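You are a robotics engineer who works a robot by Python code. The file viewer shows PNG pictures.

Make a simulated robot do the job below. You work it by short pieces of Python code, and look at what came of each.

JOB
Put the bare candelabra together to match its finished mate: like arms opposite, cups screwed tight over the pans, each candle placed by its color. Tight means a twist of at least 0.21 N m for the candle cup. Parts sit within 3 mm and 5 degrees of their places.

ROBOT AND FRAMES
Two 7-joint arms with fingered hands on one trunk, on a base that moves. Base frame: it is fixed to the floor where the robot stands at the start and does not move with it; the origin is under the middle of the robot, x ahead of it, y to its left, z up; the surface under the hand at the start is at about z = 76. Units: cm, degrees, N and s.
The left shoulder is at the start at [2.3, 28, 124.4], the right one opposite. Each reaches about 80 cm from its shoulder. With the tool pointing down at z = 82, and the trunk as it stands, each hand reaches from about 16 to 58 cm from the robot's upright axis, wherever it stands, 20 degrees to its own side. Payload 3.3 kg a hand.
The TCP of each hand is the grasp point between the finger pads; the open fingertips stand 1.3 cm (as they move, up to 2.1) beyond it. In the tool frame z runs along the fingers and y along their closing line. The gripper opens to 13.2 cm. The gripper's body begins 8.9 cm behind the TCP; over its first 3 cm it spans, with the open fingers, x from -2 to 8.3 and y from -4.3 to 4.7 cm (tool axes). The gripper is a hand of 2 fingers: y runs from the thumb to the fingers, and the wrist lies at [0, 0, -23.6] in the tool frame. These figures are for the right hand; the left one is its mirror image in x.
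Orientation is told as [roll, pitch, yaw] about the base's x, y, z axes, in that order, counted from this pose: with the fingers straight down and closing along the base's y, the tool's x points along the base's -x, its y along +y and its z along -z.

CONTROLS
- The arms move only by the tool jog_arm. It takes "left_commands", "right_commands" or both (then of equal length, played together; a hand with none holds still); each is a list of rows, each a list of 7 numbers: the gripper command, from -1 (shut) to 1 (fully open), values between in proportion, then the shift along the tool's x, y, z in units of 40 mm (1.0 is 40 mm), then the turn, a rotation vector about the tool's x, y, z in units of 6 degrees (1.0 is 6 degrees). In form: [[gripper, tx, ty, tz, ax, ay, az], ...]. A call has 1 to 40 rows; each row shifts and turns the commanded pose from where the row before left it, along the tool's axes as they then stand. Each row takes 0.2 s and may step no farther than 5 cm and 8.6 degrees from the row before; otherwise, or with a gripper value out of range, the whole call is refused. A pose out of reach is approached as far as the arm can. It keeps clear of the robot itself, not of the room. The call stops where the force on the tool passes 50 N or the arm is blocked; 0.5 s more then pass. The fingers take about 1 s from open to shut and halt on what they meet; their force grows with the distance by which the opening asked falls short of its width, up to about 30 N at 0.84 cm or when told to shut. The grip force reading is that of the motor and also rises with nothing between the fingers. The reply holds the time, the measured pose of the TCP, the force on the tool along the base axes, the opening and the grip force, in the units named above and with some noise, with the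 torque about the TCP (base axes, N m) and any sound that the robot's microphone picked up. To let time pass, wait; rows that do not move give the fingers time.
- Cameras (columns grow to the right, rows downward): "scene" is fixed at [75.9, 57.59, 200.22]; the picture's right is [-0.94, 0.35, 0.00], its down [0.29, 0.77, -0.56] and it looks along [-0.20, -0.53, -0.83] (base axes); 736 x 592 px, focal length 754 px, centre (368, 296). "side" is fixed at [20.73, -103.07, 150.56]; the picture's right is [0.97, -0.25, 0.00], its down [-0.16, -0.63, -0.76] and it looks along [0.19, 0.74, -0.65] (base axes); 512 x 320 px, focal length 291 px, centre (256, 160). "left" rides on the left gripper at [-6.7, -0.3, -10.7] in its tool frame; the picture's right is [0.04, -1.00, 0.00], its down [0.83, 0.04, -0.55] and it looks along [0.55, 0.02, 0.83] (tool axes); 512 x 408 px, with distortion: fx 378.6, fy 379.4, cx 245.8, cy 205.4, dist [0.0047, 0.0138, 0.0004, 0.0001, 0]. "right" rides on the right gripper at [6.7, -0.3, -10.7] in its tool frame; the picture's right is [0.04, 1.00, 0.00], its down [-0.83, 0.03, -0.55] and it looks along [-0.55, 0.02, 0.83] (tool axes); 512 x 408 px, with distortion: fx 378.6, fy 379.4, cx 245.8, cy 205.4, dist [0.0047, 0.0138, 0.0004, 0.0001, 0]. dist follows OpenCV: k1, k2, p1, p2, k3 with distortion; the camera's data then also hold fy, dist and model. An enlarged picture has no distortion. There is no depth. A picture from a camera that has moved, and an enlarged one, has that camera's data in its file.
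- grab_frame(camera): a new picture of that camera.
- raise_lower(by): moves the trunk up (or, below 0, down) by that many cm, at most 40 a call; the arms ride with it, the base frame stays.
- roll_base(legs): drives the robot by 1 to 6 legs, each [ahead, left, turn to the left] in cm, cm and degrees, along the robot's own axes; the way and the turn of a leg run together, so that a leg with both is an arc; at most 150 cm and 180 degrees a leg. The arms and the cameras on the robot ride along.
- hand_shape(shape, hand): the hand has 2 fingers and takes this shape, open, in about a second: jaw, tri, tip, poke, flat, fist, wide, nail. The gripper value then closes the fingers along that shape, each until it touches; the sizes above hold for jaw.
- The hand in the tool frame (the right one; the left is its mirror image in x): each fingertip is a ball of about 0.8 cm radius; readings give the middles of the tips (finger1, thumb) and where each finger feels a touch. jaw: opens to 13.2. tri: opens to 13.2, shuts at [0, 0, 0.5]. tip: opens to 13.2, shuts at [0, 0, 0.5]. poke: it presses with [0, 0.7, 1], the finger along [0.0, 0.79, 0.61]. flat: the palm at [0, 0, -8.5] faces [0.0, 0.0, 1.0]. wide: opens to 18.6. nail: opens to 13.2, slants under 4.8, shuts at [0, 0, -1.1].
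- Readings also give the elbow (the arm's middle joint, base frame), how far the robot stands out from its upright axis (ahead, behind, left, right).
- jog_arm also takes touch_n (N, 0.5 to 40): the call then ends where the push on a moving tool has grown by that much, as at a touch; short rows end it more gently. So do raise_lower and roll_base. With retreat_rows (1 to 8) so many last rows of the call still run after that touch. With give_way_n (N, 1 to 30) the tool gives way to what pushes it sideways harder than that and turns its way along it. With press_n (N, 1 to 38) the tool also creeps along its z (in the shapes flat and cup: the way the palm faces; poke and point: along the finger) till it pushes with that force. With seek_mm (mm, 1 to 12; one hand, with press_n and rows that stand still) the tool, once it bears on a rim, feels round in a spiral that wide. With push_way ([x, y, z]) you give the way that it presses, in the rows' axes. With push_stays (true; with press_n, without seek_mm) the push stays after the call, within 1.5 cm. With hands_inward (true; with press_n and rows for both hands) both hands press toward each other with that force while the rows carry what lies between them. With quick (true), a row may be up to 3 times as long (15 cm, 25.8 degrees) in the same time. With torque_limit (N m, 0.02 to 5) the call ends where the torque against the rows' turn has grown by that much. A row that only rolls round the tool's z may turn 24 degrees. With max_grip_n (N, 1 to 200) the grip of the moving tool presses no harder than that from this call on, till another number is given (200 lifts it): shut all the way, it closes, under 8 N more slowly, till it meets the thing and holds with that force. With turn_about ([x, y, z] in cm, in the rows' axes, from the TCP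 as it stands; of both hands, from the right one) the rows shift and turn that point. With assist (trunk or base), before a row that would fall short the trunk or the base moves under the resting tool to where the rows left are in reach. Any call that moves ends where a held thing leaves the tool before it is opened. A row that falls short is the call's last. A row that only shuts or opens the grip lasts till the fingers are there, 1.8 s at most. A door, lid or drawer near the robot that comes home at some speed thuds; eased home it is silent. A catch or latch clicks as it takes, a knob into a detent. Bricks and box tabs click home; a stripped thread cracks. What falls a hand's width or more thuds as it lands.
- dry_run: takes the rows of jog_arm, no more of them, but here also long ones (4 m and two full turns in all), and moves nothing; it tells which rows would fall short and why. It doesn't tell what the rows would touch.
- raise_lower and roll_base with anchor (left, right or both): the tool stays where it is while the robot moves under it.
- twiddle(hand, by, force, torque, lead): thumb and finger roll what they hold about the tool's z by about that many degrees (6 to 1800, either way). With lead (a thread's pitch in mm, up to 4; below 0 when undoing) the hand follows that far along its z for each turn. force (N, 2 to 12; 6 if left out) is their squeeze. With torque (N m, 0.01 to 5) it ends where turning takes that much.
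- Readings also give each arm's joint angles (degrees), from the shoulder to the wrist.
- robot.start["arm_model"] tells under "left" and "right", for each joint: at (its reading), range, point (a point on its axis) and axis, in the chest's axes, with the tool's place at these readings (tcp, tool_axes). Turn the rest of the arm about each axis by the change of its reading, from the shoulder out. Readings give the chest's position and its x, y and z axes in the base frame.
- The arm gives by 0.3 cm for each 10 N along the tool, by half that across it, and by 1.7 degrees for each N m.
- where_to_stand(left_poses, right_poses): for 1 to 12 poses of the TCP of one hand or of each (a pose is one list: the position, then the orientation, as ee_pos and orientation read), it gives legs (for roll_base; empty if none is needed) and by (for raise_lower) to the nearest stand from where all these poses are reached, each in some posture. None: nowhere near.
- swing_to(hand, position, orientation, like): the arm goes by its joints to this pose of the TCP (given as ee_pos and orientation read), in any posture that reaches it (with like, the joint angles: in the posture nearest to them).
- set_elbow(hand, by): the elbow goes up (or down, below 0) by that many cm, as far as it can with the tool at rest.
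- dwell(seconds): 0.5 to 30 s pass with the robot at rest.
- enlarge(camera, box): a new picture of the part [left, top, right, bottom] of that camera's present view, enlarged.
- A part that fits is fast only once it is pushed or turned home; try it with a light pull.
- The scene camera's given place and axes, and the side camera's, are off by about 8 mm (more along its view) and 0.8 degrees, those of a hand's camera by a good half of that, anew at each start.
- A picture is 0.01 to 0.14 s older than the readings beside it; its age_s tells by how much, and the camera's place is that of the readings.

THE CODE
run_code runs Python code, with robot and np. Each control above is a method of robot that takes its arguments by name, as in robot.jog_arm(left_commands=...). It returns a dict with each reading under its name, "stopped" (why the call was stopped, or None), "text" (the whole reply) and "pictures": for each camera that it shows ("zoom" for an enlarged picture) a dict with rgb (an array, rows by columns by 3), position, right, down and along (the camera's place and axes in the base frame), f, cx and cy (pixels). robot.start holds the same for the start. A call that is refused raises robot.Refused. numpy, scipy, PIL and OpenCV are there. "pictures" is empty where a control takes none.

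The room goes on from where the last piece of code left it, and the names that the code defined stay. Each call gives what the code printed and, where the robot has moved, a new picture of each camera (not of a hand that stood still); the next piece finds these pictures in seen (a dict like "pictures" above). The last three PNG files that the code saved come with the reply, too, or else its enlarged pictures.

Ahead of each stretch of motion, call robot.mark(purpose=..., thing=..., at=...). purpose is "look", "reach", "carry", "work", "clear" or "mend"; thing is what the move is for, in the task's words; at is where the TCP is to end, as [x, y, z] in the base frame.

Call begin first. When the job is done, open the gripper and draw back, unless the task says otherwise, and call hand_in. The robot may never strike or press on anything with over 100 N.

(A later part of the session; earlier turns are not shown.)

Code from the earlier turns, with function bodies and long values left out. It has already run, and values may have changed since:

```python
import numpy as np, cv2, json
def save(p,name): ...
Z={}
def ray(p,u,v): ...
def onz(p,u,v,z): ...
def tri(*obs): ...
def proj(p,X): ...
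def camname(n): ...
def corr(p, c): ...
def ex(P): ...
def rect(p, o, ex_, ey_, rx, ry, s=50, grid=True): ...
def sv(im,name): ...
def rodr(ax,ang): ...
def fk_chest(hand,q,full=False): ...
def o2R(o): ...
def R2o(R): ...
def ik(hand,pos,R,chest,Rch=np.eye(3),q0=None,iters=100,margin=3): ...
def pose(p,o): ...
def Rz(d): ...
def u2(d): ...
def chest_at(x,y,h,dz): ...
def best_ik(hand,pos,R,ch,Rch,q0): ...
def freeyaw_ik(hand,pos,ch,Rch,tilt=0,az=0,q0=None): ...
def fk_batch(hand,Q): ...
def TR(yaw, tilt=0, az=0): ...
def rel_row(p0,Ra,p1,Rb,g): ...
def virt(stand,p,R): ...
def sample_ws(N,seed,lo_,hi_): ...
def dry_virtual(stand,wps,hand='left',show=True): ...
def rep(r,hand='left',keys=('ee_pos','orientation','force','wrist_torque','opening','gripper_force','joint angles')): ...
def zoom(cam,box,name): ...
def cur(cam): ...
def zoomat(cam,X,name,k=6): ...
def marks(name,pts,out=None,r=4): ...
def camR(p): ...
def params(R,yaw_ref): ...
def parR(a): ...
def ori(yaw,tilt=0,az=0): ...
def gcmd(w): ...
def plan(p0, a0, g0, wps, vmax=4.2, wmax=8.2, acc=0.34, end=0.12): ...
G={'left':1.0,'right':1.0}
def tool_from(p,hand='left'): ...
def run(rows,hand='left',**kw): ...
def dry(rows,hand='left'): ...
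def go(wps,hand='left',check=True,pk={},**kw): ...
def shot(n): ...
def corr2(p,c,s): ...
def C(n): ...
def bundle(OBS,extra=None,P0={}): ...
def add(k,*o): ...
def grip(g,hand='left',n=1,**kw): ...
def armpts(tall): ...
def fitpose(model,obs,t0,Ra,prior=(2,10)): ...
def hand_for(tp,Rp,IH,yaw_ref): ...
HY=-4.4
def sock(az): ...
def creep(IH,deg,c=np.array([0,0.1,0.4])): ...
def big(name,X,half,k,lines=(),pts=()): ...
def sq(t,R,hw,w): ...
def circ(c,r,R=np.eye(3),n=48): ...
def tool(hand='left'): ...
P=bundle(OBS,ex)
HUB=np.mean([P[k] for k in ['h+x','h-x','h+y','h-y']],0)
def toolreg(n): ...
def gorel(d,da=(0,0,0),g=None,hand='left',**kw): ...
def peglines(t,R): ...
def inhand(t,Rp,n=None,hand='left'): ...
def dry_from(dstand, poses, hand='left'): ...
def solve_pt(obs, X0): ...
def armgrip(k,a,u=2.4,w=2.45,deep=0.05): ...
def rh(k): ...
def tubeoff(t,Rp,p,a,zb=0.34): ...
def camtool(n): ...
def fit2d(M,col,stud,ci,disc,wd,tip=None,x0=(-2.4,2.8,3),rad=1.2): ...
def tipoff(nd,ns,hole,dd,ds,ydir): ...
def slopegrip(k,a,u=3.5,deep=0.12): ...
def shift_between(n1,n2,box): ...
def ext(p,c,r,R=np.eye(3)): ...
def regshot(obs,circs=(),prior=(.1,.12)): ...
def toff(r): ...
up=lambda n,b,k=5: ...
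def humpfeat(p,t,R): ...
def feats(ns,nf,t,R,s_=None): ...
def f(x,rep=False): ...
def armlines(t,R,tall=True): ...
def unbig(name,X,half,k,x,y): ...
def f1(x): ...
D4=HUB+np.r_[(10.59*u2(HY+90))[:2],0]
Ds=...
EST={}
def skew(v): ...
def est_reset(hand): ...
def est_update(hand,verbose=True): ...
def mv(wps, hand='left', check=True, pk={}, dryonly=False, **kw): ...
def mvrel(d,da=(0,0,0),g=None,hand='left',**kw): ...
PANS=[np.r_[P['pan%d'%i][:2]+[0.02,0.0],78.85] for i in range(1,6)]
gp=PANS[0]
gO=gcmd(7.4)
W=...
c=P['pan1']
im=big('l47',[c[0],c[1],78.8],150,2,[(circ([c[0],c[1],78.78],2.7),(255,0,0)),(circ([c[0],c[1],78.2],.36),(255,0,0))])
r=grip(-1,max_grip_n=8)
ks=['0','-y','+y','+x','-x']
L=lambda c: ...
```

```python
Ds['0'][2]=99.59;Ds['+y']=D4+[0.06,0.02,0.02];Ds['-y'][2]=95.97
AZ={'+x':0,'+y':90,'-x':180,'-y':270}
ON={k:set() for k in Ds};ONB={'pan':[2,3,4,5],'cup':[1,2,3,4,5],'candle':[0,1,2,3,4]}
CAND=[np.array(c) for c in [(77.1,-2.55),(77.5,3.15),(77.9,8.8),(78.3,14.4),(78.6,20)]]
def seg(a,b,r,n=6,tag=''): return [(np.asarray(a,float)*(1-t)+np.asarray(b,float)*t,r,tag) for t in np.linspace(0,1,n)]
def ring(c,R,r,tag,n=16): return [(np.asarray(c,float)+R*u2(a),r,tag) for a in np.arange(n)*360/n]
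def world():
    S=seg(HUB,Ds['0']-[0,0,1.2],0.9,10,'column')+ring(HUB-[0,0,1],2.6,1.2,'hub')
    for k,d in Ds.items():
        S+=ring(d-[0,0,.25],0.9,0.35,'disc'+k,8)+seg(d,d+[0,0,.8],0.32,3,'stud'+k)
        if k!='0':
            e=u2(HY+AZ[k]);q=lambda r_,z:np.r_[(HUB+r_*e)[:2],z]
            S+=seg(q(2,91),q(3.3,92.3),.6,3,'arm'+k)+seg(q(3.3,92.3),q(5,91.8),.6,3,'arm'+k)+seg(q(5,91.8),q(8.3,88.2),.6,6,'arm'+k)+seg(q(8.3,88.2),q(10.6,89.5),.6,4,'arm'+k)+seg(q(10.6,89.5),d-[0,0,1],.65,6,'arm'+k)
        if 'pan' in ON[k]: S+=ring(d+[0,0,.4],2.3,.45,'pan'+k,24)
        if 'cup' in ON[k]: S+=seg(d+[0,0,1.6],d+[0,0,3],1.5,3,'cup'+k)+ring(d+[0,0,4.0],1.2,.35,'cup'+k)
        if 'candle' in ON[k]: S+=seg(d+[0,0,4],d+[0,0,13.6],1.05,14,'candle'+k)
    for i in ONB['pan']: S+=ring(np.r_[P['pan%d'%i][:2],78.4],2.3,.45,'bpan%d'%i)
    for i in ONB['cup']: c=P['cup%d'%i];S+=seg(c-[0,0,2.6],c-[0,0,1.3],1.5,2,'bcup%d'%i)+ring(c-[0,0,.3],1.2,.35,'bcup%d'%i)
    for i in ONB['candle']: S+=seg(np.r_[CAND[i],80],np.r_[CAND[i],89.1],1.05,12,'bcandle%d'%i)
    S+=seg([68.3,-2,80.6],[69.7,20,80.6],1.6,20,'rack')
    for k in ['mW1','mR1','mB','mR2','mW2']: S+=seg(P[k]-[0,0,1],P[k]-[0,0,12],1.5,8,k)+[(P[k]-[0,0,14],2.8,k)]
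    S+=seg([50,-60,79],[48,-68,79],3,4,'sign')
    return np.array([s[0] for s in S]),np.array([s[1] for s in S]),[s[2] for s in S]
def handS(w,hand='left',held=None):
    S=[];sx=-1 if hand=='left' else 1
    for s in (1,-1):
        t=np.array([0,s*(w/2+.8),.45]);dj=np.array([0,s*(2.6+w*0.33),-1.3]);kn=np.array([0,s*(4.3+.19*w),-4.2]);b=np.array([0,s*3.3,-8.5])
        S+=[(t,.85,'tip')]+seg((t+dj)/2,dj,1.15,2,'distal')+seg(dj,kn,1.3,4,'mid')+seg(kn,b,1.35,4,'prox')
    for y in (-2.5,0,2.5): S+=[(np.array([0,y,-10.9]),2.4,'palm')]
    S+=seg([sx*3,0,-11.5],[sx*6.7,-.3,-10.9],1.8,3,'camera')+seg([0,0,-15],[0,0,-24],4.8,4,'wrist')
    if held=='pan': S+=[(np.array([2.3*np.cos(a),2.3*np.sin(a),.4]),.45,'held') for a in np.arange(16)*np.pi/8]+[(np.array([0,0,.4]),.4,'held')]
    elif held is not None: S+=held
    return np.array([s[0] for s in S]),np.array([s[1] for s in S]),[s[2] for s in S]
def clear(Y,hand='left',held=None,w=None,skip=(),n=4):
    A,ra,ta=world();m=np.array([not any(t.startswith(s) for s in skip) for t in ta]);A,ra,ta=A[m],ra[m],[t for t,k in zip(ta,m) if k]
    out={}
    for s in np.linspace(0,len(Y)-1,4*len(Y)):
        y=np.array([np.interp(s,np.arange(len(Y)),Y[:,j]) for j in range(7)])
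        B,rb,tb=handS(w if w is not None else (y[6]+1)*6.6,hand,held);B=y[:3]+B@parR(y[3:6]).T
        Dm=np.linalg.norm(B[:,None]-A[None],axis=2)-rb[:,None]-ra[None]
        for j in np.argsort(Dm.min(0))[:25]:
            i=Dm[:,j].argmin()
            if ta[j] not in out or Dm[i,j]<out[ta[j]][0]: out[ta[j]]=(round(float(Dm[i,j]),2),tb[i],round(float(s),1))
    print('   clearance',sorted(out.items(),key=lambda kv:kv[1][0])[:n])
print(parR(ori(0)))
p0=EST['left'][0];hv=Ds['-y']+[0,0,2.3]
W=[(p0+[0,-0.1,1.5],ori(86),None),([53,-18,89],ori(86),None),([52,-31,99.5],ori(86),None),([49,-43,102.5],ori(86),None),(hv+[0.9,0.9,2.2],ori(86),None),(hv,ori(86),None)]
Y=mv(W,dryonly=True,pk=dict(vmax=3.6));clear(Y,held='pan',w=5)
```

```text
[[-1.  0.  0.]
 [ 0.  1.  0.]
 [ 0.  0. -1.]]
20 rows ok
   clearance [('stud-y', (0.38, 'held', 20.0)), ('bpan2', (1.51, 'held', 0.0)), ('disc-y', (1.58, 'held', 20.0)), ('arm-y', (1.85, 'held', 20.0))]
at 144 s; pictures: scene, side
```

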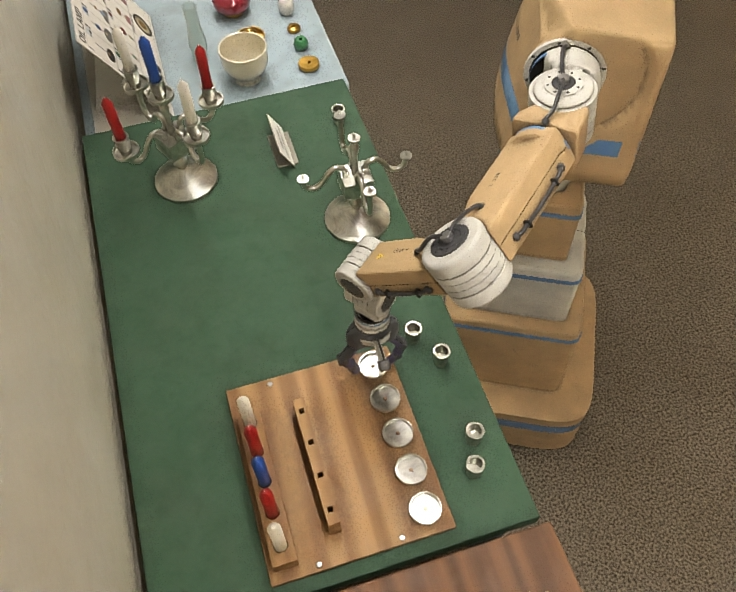

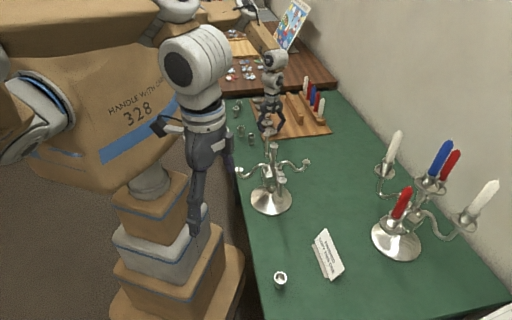

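```python
W[-1]=(hv+[0,0,0.1],ori(86),None)
robot.mark(purpose="carry",thing="pan onto the -y arm's stud",at=[float(x) for x in Ds['-y']+[0,0,0.8]])
r=mv(W,pk=dict(vmax=3.6));toff(r)
zoomat('scene',hv,'s49');zoomat('side',hv,'d49');zoom('left',[245-100,170-80,245+100,170+80],'l49')
```

```text
t 149.2 stopped None ee_pos=[42.23, -51.92, 98.43] orientation=[-0.2, 0.0, 85.9] force=[-0.4, -0.1, 0.0] wrist_torque=[-0.01, 0.0, 0.0] opening=4.93 gripper_force=7.9 joint angles=[111.7, -9.5, -115.3, 69.7, -69.6, 28.6, 18.0]
    left_touch [[0.11, 2.67, 0.49], [-0.04, -2.72, 0.31]]
    left joints allow a turn about the tool's z of [110.0, -160.0]
   measured [ 42.14 -51.91  98.45] [85.89 -0.02 -0.1 ] est [ 42.09 -51.93  98.43] [86.07 -0.06  0.02]
   rows 20 miss [0.13 0.03 0.08] [-0.11 -0.02 -0.1 ]
  touch offset x,z [ 0.01 -0.02]
at 149 s; pictures: scene, left, side, s49.png, d49.png, l49.png
```

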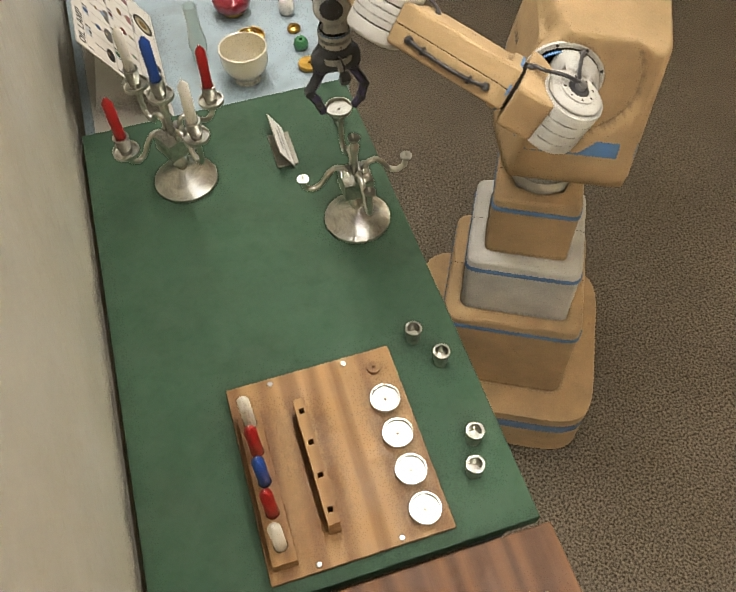

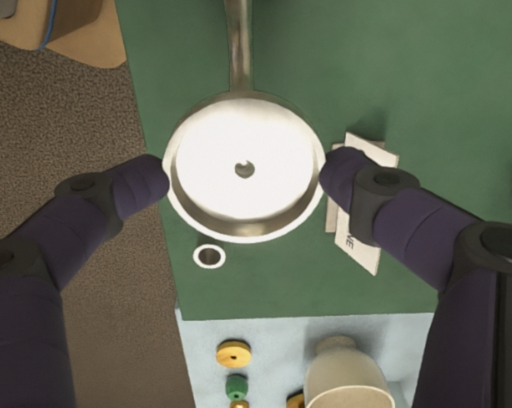

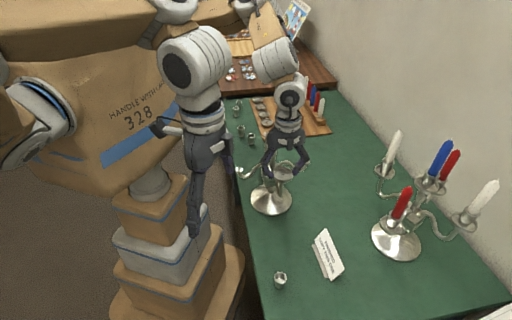

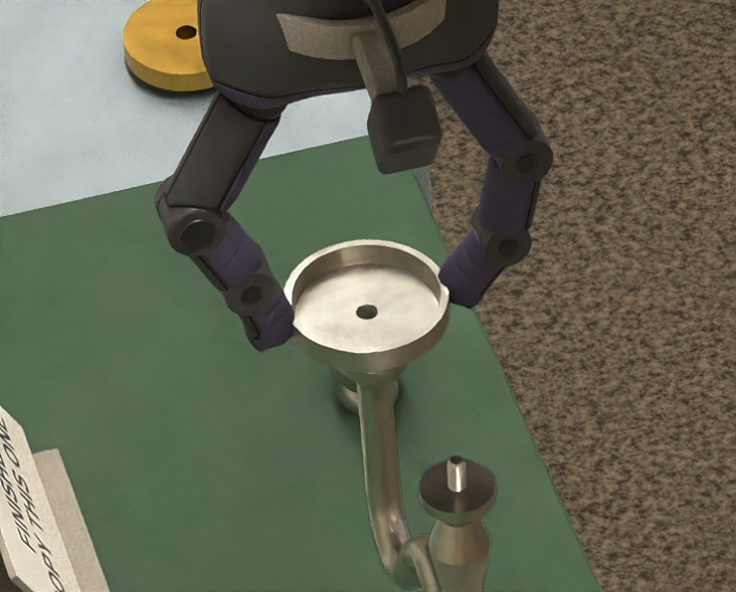

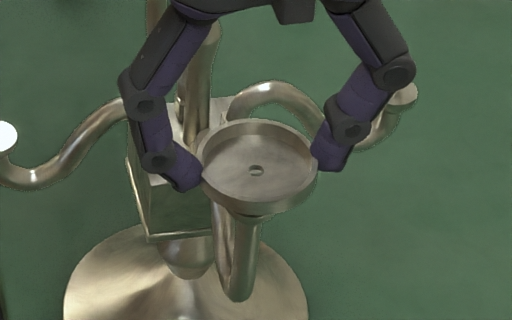

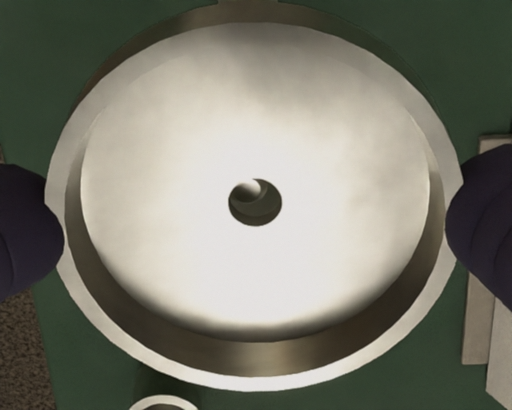

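```python
h,e=tri((C('s49'),367,311.7),(C('d49'),255.7,170));print(h,e,h-Ds['-y'])
def holeview(n,h,d):
    return big(n,h,48,6,[(circ(h,.36),(255,0,0)),(circ(h-[0,0,.2],.36),(255,160,0)),(circ(d+[0,0,1.1],.22),(0,0,255)),(circ(d+[0,0,1.0],.3),(0,0,255))])
sv(holeview('l49',h,Ds['-y']),'o')
print(proj(C('l49'),h),proj(C('l49'),Ds['-y']+[0,0,1.1]),proj(C('l49'),[h[0],h[1],Ds['-y'][2]+1.1]))
```

```text
[ 42.08 -51.91  97.67] [0.01, 0.01] [0.07 0.03 1.7 ]
[254.1  205.07] [249.26 186.93] [254.22 184.59]
at 149 s; pictures: o.png
```

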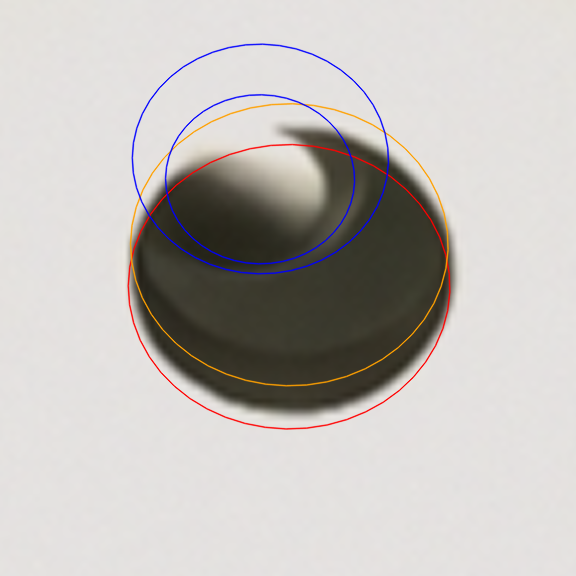

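```python
p0,a0,_=EST['left']
r=mv([(p0+[-0.09,-0.05,-0.25],a0,None),(p0+[-0.09,-0.05,-1.6],a0,None)],pk=dict(vmax=0.35),touch_n=2.5);toff(r)
zoomat('scene',hv,'s50');zoom('left',[245-100,170-80,245+100,170+80],'l50')
```

```text
t 151.4 stopped stopped in row 8 (left hand): the force on the tool changed by as much as was asked; the commanded pose now lies on the row's line, as far along as the tool got ee_pos=[42.08, -51.99, 97.06] orientation=[-0.1, 0.0, 85.9] force=[0.5, -0.4, 3.3] wrist_torque=[0.0, 0.02, 0.0] opening=4.93 gripper_force=7.9 joint angles=[109.8, -9.6, -115.8, 69.7, -68.7, 27.0, 18.3]
    left_touch [[0.1, 2.66, 0.54], [-0.13, -2.73, 0.44]]
    left joints allow a turn about the tool's z of [110.0, -160.0]
    stopped in row 8 (left hand) the force on the tool changed by as much as was asked; the commanded pose now lies on the row's line, as far along as the tool got
   measured [ 42.07 -51.95  97.02] [85.91 -0.05 -0.07] est [ 42.02 -51.97  97.02] [86.07 -0.06  0.02]
   rows 8 miss [0.06 0.03 0.19] [-0.16  0.   -0.09]
  touch offset x,z [-0.04  0.07]
at 151 s; pictures: scene, left, side, s50.png, l50.png
```

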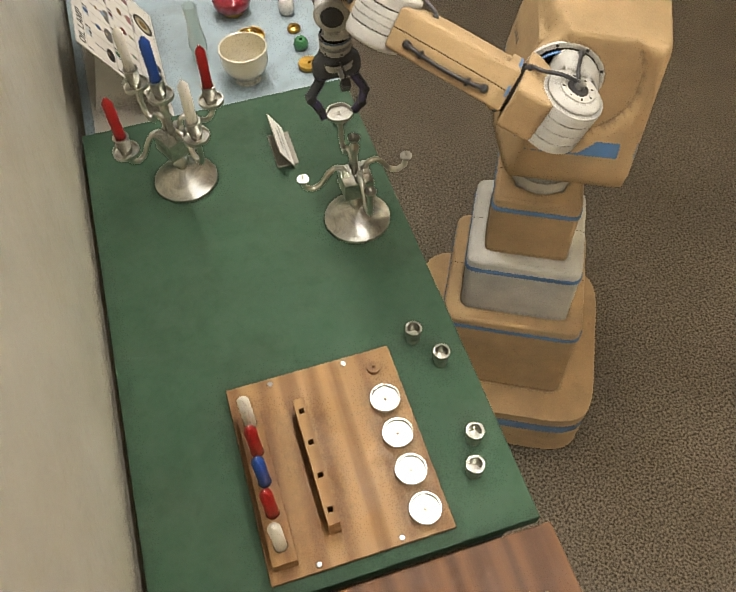

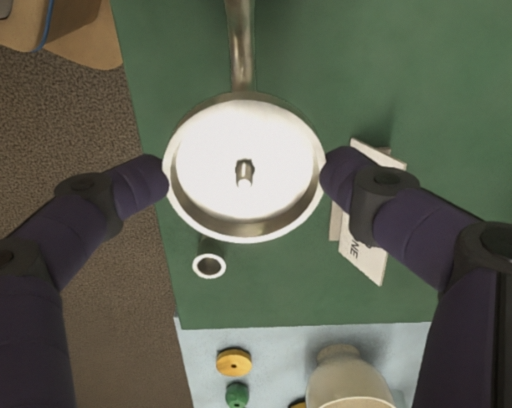

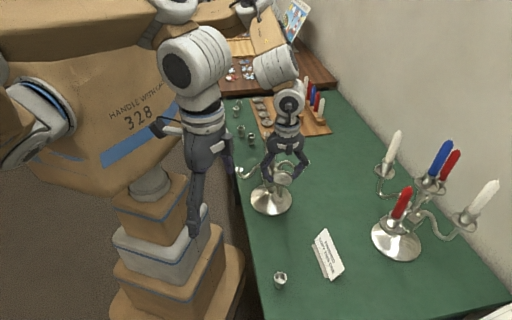

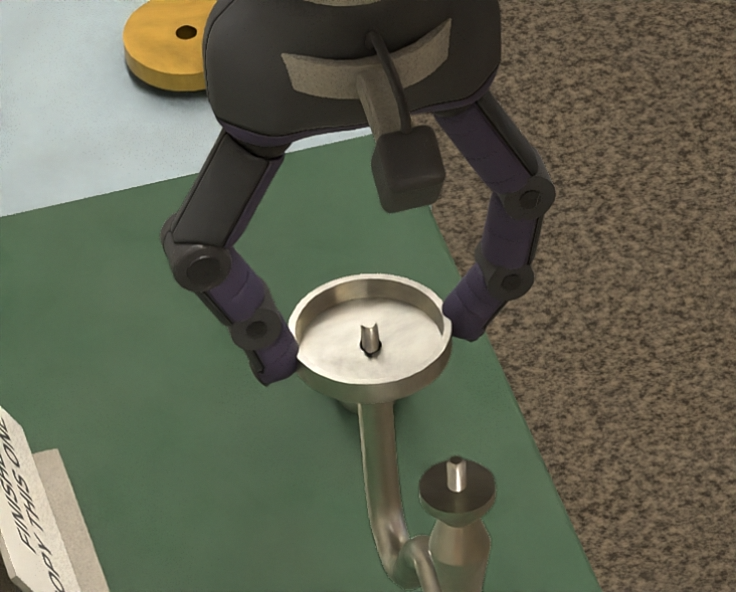

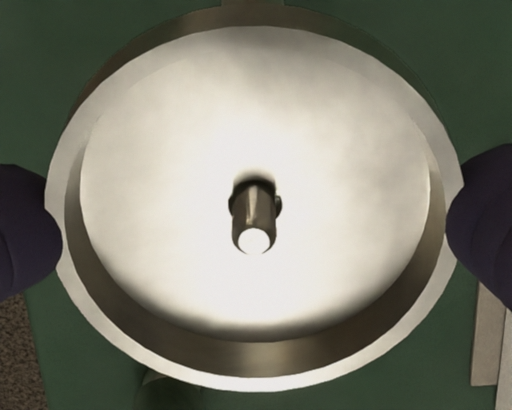

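```python
ON['-y'].add('pan')
def fetch_pan(i,W0):
    gp=PANS[i-1]+[-0.03,0,0]
    W=W0+[([53,-18,88.5],ori(86),gO)]
    if i>1: W+=[([53.2,-6.5,83.2],ori(86),gO)]
    W+=[(gp+[-0.05,-1.2,2.6 if i>1 else 3.2],ori(86),gO),(gp,ori(86),gcmd(6.6))]
    return W,gp
def do_fetch(W,gp,i,name):
    robot.mark(purpose="clear",thing="the placed pan",at=[float(x) for x in W[0][0]])
    grip(gO)
    robot.mark(purpose="reach",thing="next pan",at=[float(x) for x in gp])
    r=mv(W)
    if r is None or r['stopped']: return
    p,a=tool('left');e=gp-(p+EST['left'][0])/2;print('   off',e)
    if np.abs(e).max()>0.2: mv([(EST['left'][0]+e,ori(86),gcmd(6.2))],pk=dict(vmax=0.6))
    r=grip(-1,max_grip_n=8);toff(r);ONB['pan'].remove(i)
p0=EST['left'][0]
W,gp=fetch_pan(2,[(p0+[0.2,0.2,2.8],ori(86),gO),([49.5,-44,102],ori(86),gO),([53,-31,98.5],ori(86),gO)])
g_=G['left'];G['left']=gO;Y=mv(W,dryonly=True);G['left']=g_
if Y is not None: clear(Y,n=6)
```

```text
19 rows ok
   clearance [('bpan2', (0.5, 'tip', 19.0)), ('pan-y', (0.9, 'tip', 0.0)), ('disc0', (1.71, 'tip', 4.6)), ('stud0', (1.77, 'distal', 4.8)), ('column', (2.43, 'tip', 4.8)), ('disc-y', (2.48, 'tip', 0.0))]
at 151 s; pictures: scene, side
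```

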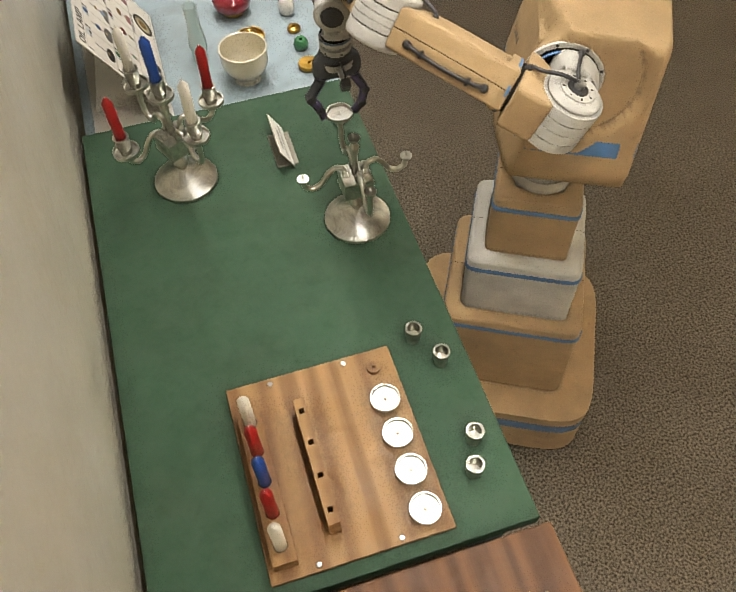

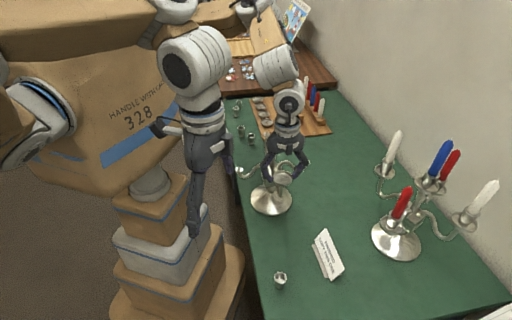

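```python
do_fetch(W,gp,2,'51')
zoomat('scene',Ds['-y']+[0,4,0],'s51')
```

```text
t 152.6 stopped None ee_pos=[42.1, -51.97, 97.01] orientation=[-0.2, -0.1, 85.9] force=[0.0, 0.5, -0.1] wrist_torque=[0.03, 0.0, -0.03] opening=7.27 gripper_force=0.1 joint angles=[109.7, -9.6, -115.8, 69.7, -68.7, 26.9, 18.4]
    left_mean force [-0.11, -0.35, 0.23]
    right_mean force [-0.13, 0.02, -0.29]
    left joints allow a turn about the tool's z of [110.0, -160.0]
t 157.5 stopped None ee_pos=[53.6, 1.22, 78.94] orientation=[-0.1, 0.0, 85.9] force=[-0.4, -0.2, -0.6] wrist_torque=[-0.03, -0.02, -0.05] opening=6.55 gripper_force=0.0 joint angles=[88.3, 83.9, -126.0, 97.0, -51.4, -4.7, -50.3]
    left joints allow a turn about the tool's z of [120.0, -220.0]
   measured [53.5   1.27 78.91] [85.93 -0.07 -0.06] est [53.5   1.26 78.89] [86.    0.02 -0.01]
   rows 19 miss [0.   0.03 0.06] [-0.07 -0.07 -0.06]
   off [-0.   -0.02 -0.05]
t 158.8 stopped None ee_pos=[53.59, 1.05, 78.82] orientation=[-0.1, 0.1, 85.9] force=[-0.9, 0.4, 0.7] wrist_torque=[0.02, 0.0, -0.01] opening=4.95 gripper_force=7.9 joint angles=[88.2, 83.7, -126.0, 97.0, -51.3, -4.7, -50.1]
    left_mean force [0.02, 0.08, 0.03]
    left_touch [[-0.02, 2.7, 0.46], [-0.1, -2.68, 0.39]]
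    right_mean force [-0.13, -0.05, 0.02]
    left joints allow a turn about the tool's z of [120.0, -220.0]
  touch offset x,z [-0.05  0.  ]
at 159 s; pictures: scene, left, side, s51.png
```

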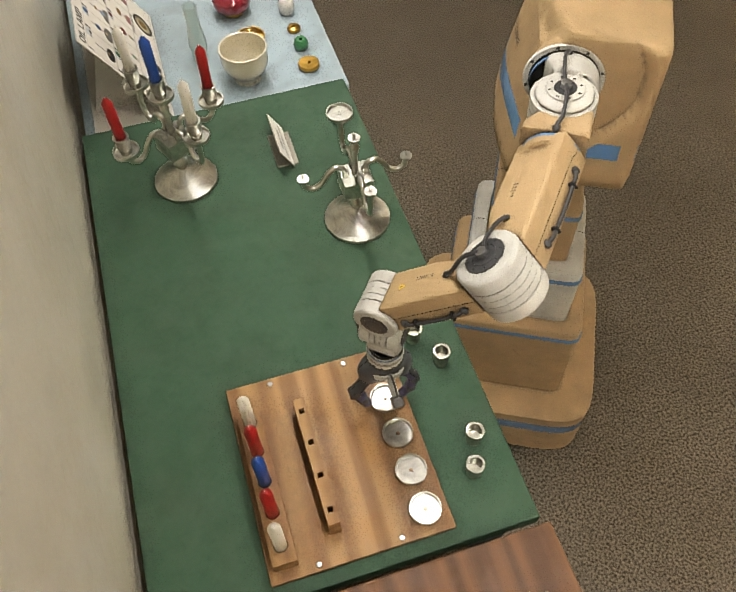

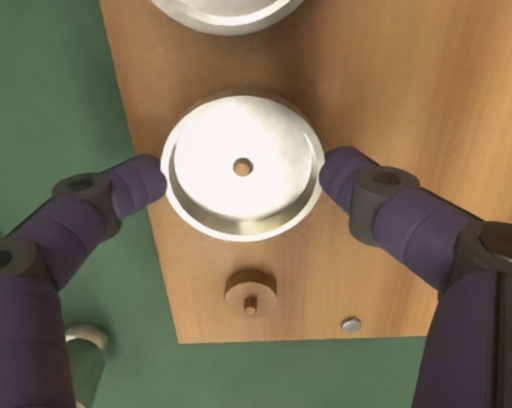

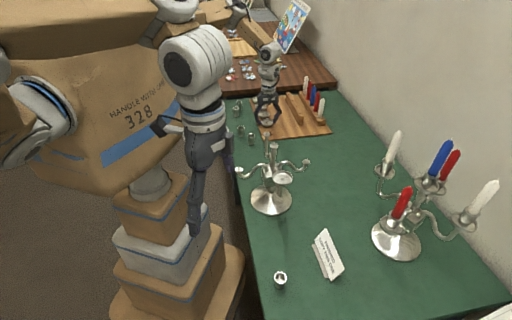

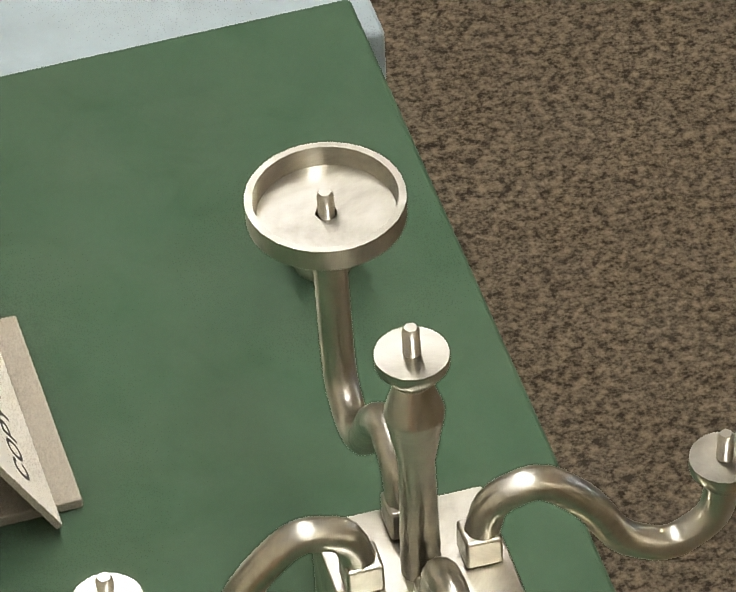

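```python
def hole_px(name='left'):
    im=np.asarray(cur('left')['rgb']).astype(float).mean(2);w=im[150:188,226:264]
    m=(w<0.8*np.median(w));yy,xx=np.nonzero(m);return (xx.min()+xx.max())/2+226,(yy.min()+yy.max())/2+150
print(hole_px())
p0=EST['left'][0];k='-x';hv=Ds[k]+[0.05,-0.07,2.4]
W=[(p0+[0,-0.1,1.6],ori(86),None),([53,-9,85],ori(86),None),([50,-21,94],ori(86),None),([43,-31,100.3],ori(86),None),([35,-37.5,98.5],ori(86),None),(hv+[0.3,0.3,1.4],ori(86),None),(hv,ori(86),None)]
Y=mv(W,dryonly=True,pk=dict(vmax=3.6))
if Y is not None: clear(Y,held='pan',w=5,n=7)
```

```text
(np.float64(243.0), np.float64(166.5))
20 rows ok
   clearance [('stud-x', (0.48, 'held', 20.0)), ('arm-x', (1.48, 'tip', 20.0)), ('bpan3', (1.49, 'held', 0.0)), ('stud+y', (1.62, 'held', 12.3)), ('disc-x', (1.64, 'held', 20.0)), ('disc+y', (2.15, 'held', 11.6)), ('disc0', (2.3, 'prox', 17.8))]
at 159 s; pictures: scene, side
```

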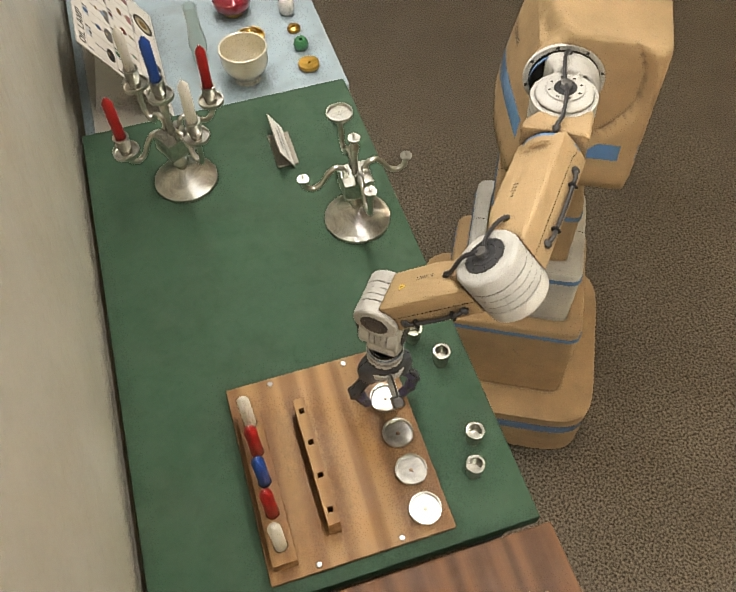

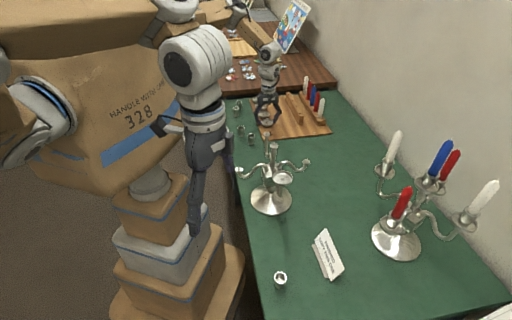

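```python
def inhand_off(yaw):
    u,v=hole_px();d=np.array([(u-244.5)/30.,-(v-169.0)/26.])   # at yaw 86: right = +x, up = +y
    return Rz(yaw-86)@np.r_[d,0]
def hover_pan(k,W0,yaw,name):
    hv=Ds[k]+[-0.03,-0.02,2.4]-inhand_off(yaw)
    W=W0+[(hv+[0.2,0.3,1.4],ori(yaw),None),(hv,ori(yaw),None)]
    Y=mv(W,dryonly=True,pk=dict(vmax=3.6))
    if Y is None: return
    clear(Y,held='pan',w=5,n=6)
    return W,hv
def run_hover(W,k,name):
    robot.mark(purpose="carry",thing="pan onto the stud",at=[float(x) for x in Ds[k]+[0,0,1.0]])
    r=mv(W,pk=dict(vmax=3.6));toff(r)
    zoomat('scene',Ds[k]+[0,0,2],'s'+name);zoomat('side',Ds[k]+[0,0,2],'d'+name);zoom('left',[245-100,170-80,245+100,170+80],'l'+name)
W,hv=hover_pan('-x',[(p0+[0,-0.1,1.6],ori(86),None),([53,-9,85],ori(84),None),([50,-21,94],ori(72),None),([43,-31,100.5],ori(56),None),([35,-37.5,98.5],ori(44),None)],41,'52')
run_hover(W,'-x','52')
```

```text
20 rows ok
   clearance [('stud-x', (0.49, 'held', 20.0)), ('disc0', (1.47, 'mid', 15.4)), ('bpan3', (1.49, 'held', 0.0)), ('disc-x', (1.63, 'held', 20.0)), ('stud+y', (1.79, 'held', 12.0)), ('arm-x', (1.95, 'held', 20.0))]
t 164.0 stopped None ee_pos=[32.33, -40.62, 94.0] orientation=[0.2, -0.2, 41.1] force=[-0.6, -0.5, 0.2] wrist_torque=[0.01, 0.03, 0.0] opening=4.89 gripper_force=8.1 joint angles=[110.2, 2.2, -109.7, 118.2, -64.6, 8.5, 7.9]
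    left_touch [[0.0, 2.74, 0.46], [-0.06, -2.69, 0.52]]
    left joints allow a turn about the tool's z of [180.0, -160.0]
   measured [ 32.28 -40.64  94.08] [41.1   0.32 -0.04] est [ 32.24 -40.71  94.14] [41.    0.03 -0.02]
   rows 20 miss [ 0.06  0.09 -0.1 ] [ 0.1   0.32 -0.04]
  touch offset x,z [0.   0.08]
at 164 s; pictures: scene, left, side, s52.png, d52.png, l52.png
```

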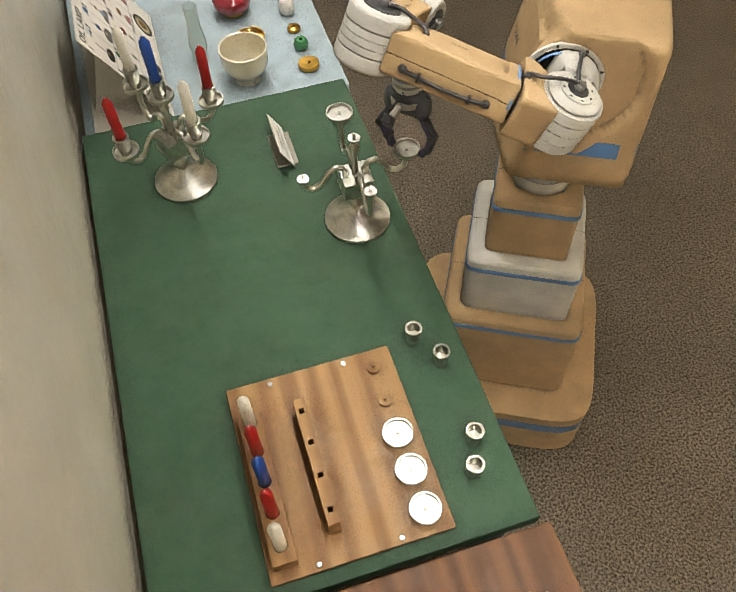

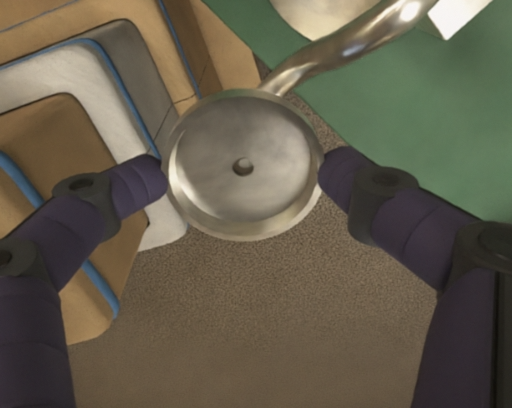

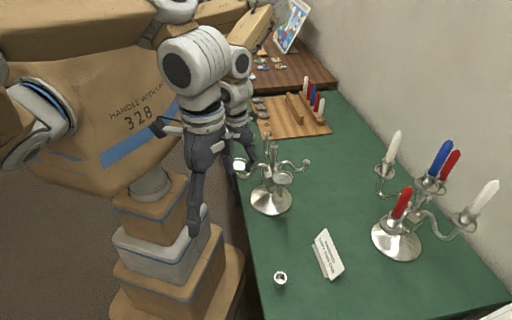

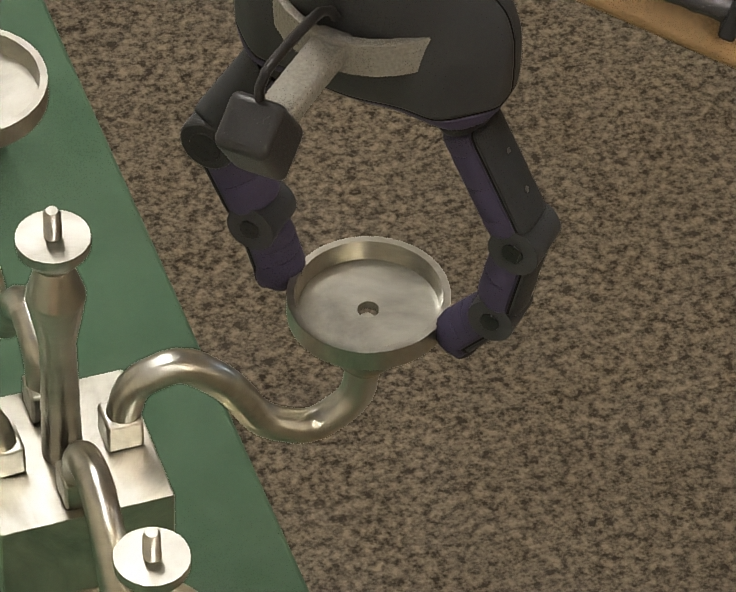

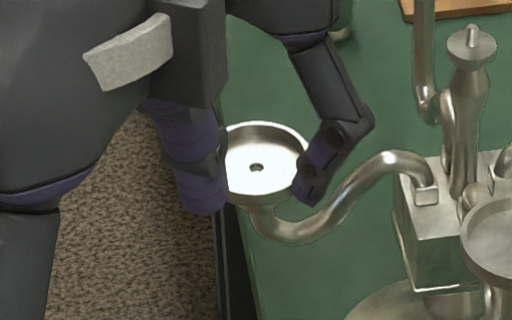

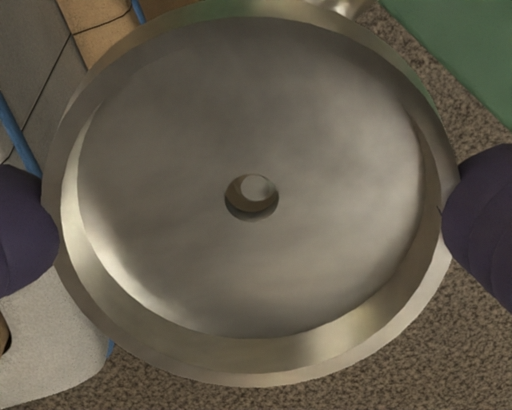

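```python
def pan_offset(k,name,us,ud,hl,tl):
    h,e=tri((C('s'+name),*us),(C('d'+name),*ud));d=Ds[k]
    pl=C('l'+name);t=onz(pl,*tl,d[2]+1.1);hh=onz(pl,*hl,h[2])
    print('fixed: hole',h,e,'corr',(d-h)[:2],'hand corr',(t-hh)[:2],'drop',h[2]-d[2]-0.26)
    return ((d-h)[:2]+(t-hh)[:2])/2,h[2]-d[2]-0.26
def lower_pan(c,drop):
    p0,a0,_=EST['left']
    r=mv([(p0+[c[0],c[1],-0.2],a0,None),(p0+[c[0],c[1],-drop-0.15],a0,None)],pk=dict(vmax=0.35),touch_n=2.5);toff(r)
    print('   went down',p0[2]-EST['left'][0][2],'of',drop)
    return p0[2]-EST['left'][0][2]>drop-0.2
c,drop=pan_offset('-x','52',(368,308.5),(256,167),(251.7,197.5),(255.5,188))
if np.abs(c).max()<0.2: ok=lower_pan(c,drop)
zoomat('scene',Ds['-x'],'s53')
```

```text
fixed: hole [ 32.25 -40.56  93.25] [0.01, 0.01] corr [ 0.04 -0.05] hand corr [-0.01 -0.07] drop 1.2116643391434445
t 165.6 stopped None ee_pos=[32.31, -40.92, 92.91] orientation=[0.2, -0.2, 41.1] force=[-0.9, -0.3, 1.6] wrist_torque=[-0.01, -0.03, -0.02] opening=4.89 gripper_force=8.1 joint angles=[108.5, 1.6, -111.0, 117.3, -64.2, 6.6, 7.3]
    left_touch [[0.01, 2.68, 0.53], [-0.06, -2.67, 0.32]]
    left joints allow a turn about the tool's z of [180.0, -170.0]
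   measured [ 32.23 -40.8   92.85] [41.17  0.32 -0.06] est [ 32.25 -40.78  92.8 ] [41.01  0.05 -0.01]
   rows 7 miss [-0.02 -0.03  0.08] [ 0.17  0.29 -0.04]
  touch offset x,z [0.   0.02]
   went down 1.3369976205214726 of 1.2116643391434445
at 166 s; pictures: scene, left, side, s53.png
```

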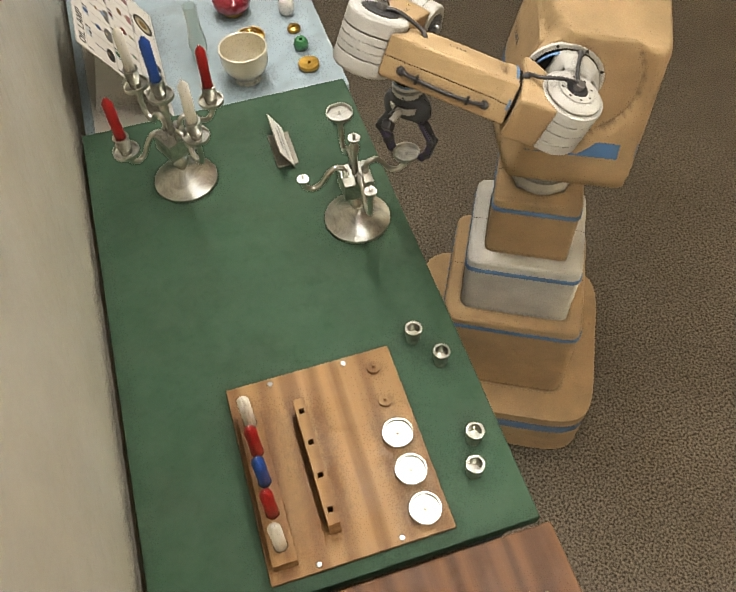

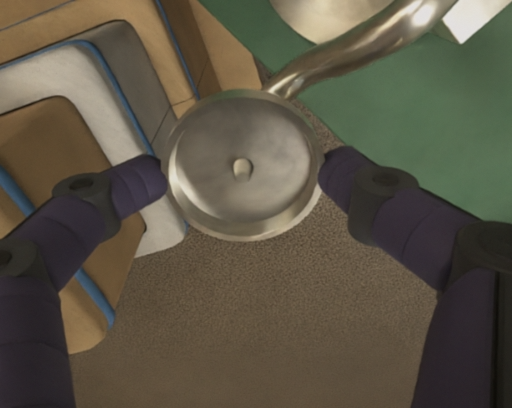

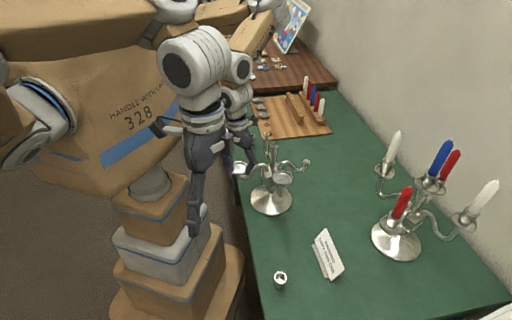

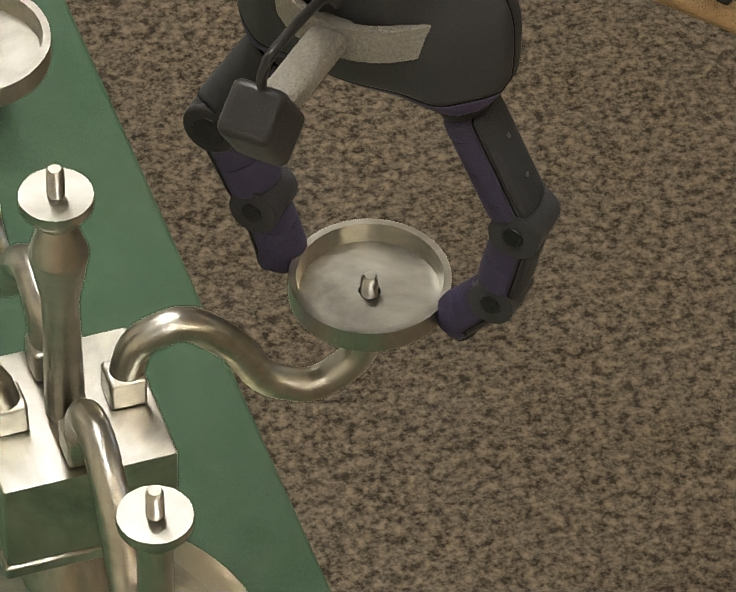

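```python
ON['-x'].add('pan')
def precheck(W,g=None,**kw):
    g_=G['left'];G['left']=gO if g is None else g;Y=mv(W,dryonly=True);G['left']=g_
    if Y is not None: clear(Y,n=6,**kw)
    return Y
p0=EST['left'][0]
W,gp=fetch_pan(3,[(p0+[0.1,0.2,2.8],ori(41),gO),([34.5,-37,99],ori(46),gO),([43,-29.5,100.3],ori(62),gO)])
W[3]=([52,-18,91],ori(82),gO)
Y=precheck(W)
if Y is not None:
    do_fetch(W,gp,3,'54')
    p0=EST['left'][0];Z['l54']=cur('left');save(Z['l54'],'l54.png');zoomat('scene',Ds['-x']+[4,0,0],'s54')
    o=hover_pan('+x',[(p0+[0,-0.2,1.7],ori(86),None),([53.3,-6,83.5],ori(84),None),([53.5,-22,91],ori(64),None),([53.6,-35,96.3],ori(46),None)],41,'55')
```

```text
20 rows ok
   clearance [('bpan3', (0.5, 'tip', 20.0)), ('pan-x', (0.81, 'tip', 0.0)), ('disc0', (1.71, 'mid', 3.9)), ('stud0', (2.34, 'mid', 3.9)), ('column', (2.36, 'mid', 3.6)), ('disc-x', (2.39, 'tip', 0.0))]
t 166.8 stopped None ee_pos=[32.31, -40.91, 92.86] orientation=[0.2, -0.2, 41.1] force=[0.8, 0.1, 0.0] wrist_torque=[0.03, -0.01, -0.01] opening=7.37 gripper_force=0.1 joint angles=[108.4, 1.6, -111.1, 117.3, -64.2, 6.6, 7.3]
    left_mean force [-0.21, 0.07, 0.65]
    right_mean force [-0.18, 0.03, -0.03]
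    left joints allow a turn about the tool's z of [180.0, -170.0]
t 171.8 stopped None ee_pos=[53.96, 8.3, 78.82] orientation=[0.0, 0.1, 85.8] force=[0.8, 0.2, 0.3] wrist_torque=[0.01, -0.01, -0.02] opening=6.54 gripper_force=0.1 joint angles=[89.6, 89.7, -128.7, 87.4, -49.8, 1.7, -63.7]
    left joints allow a turn about the tool's z of [100.0, -230.0]
   measured [53.97  8.28 78.79] [85.77 -0.09  0.02] est [53.93  8.23 78.82] [85.96 -0.02  0.01]
   rows 20 miss [ 0.07  0.05 -0.06] [-0.23 -0.09  0.02]
   off [-0.05 -0.03  0.04]
t 173.1 stopped None ee_pos=[53.97, 8.31, 78.81] orientation=[0.0, 0.2, 85.8] force=[0.0, 0.0, -0.2] wrist_torque=[0.01, -0.02, -0.01] opening=4.93 gripper_force=8.4 joint angles=[89.6, 89.7, -128.7, 87.3, -49.8, 1.8, -63.7]
    left_mean force [0.28, -0.06, 0.08]
    left_touch [[0.16, 2.75, 0.45], [0.01, -2.7, 0.45]]
    right_mean force [-0.03, -0.05, -0.09]
    left joints allow a turn about the tool's z of [100.0, -230.0]
  touch offset x,z [ 0.05 -0.05]
19 rows ok
   clearance [('stud+x', (0.48, 'held', 19.0)), ('bpan4', (1.53, 'held', 0.0)), ('disc+x', (1.64, 'held', 19.0)), ('arm+x', (1.95, 'held', 19.0)), ('disc+y', (4.43, 'mid', 14.2)), ('stud+y', (5.09, 'mid', 14.2))]
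at 173 s; pictures: scene, left, side, l54.png, s54.png
```

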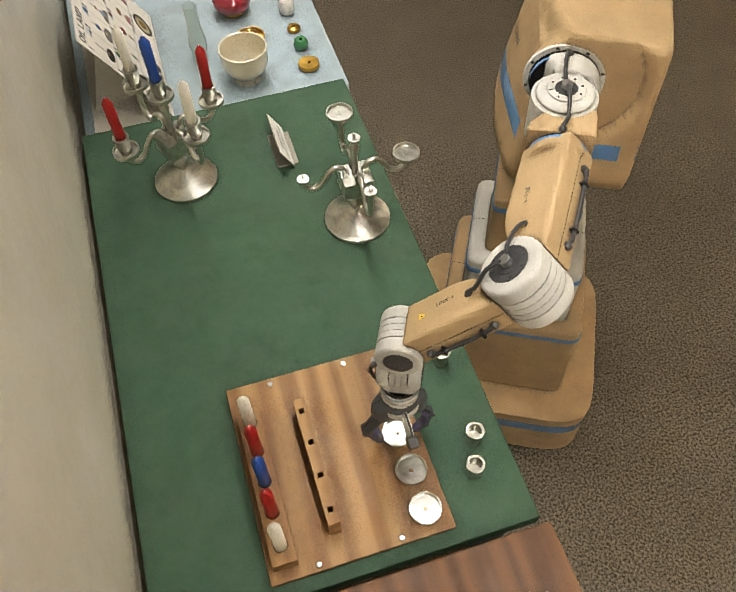

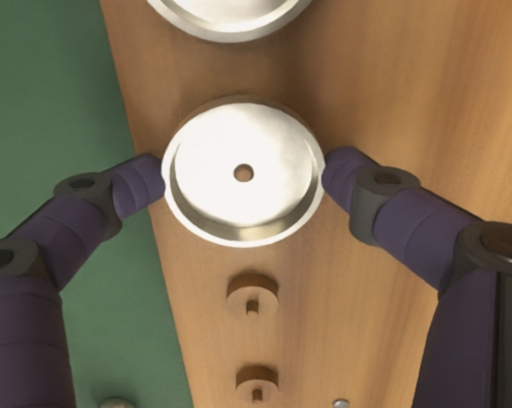

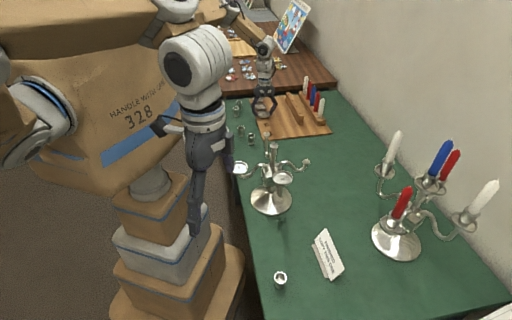

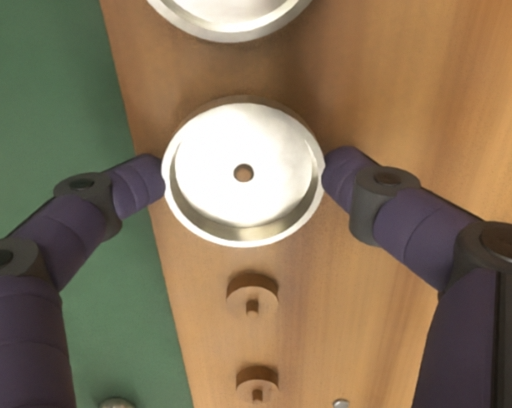

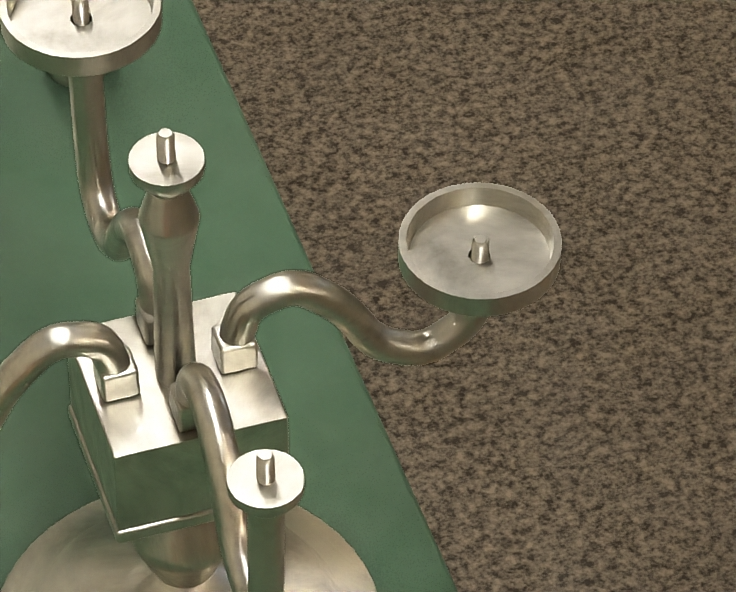

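```python
run_hover(o[0],'+x','55')
```

```text
t 178.2 stopped None ee_pos=[53.47, -42.05, 94.22] orientation=[-0.1, -0.1, 40.8] force=[0.9, 0.3, 0.2] wrist_torque=[0.01, -0.01, 0.02] opening=4.89 gripper_force=8.1 joint angles=[104.8, 11.5, -117.1, 73.9, -70.1, 19.3, -44.4]
    left_touch [[0.07, 2.76, 0.47], [0.07, -2.7, 0.48]]
    left joints allow a turn about the tool's z of [140.0, -220.0]
   measured [ 53.43 -42.07  94.26] [40.8  -0.01 -0.14] est [ 53.44 -42.11  94.22] [41.   -0.03 -0.03]
   rows 19 miss [-0.01  0.07  0.07] [-0.2  -0.01 -0.14]
  touch offset x,z [0.04 0.02]
at 178 s; pictures: scene, left, side, s55.png, d55.png, l55.png
```

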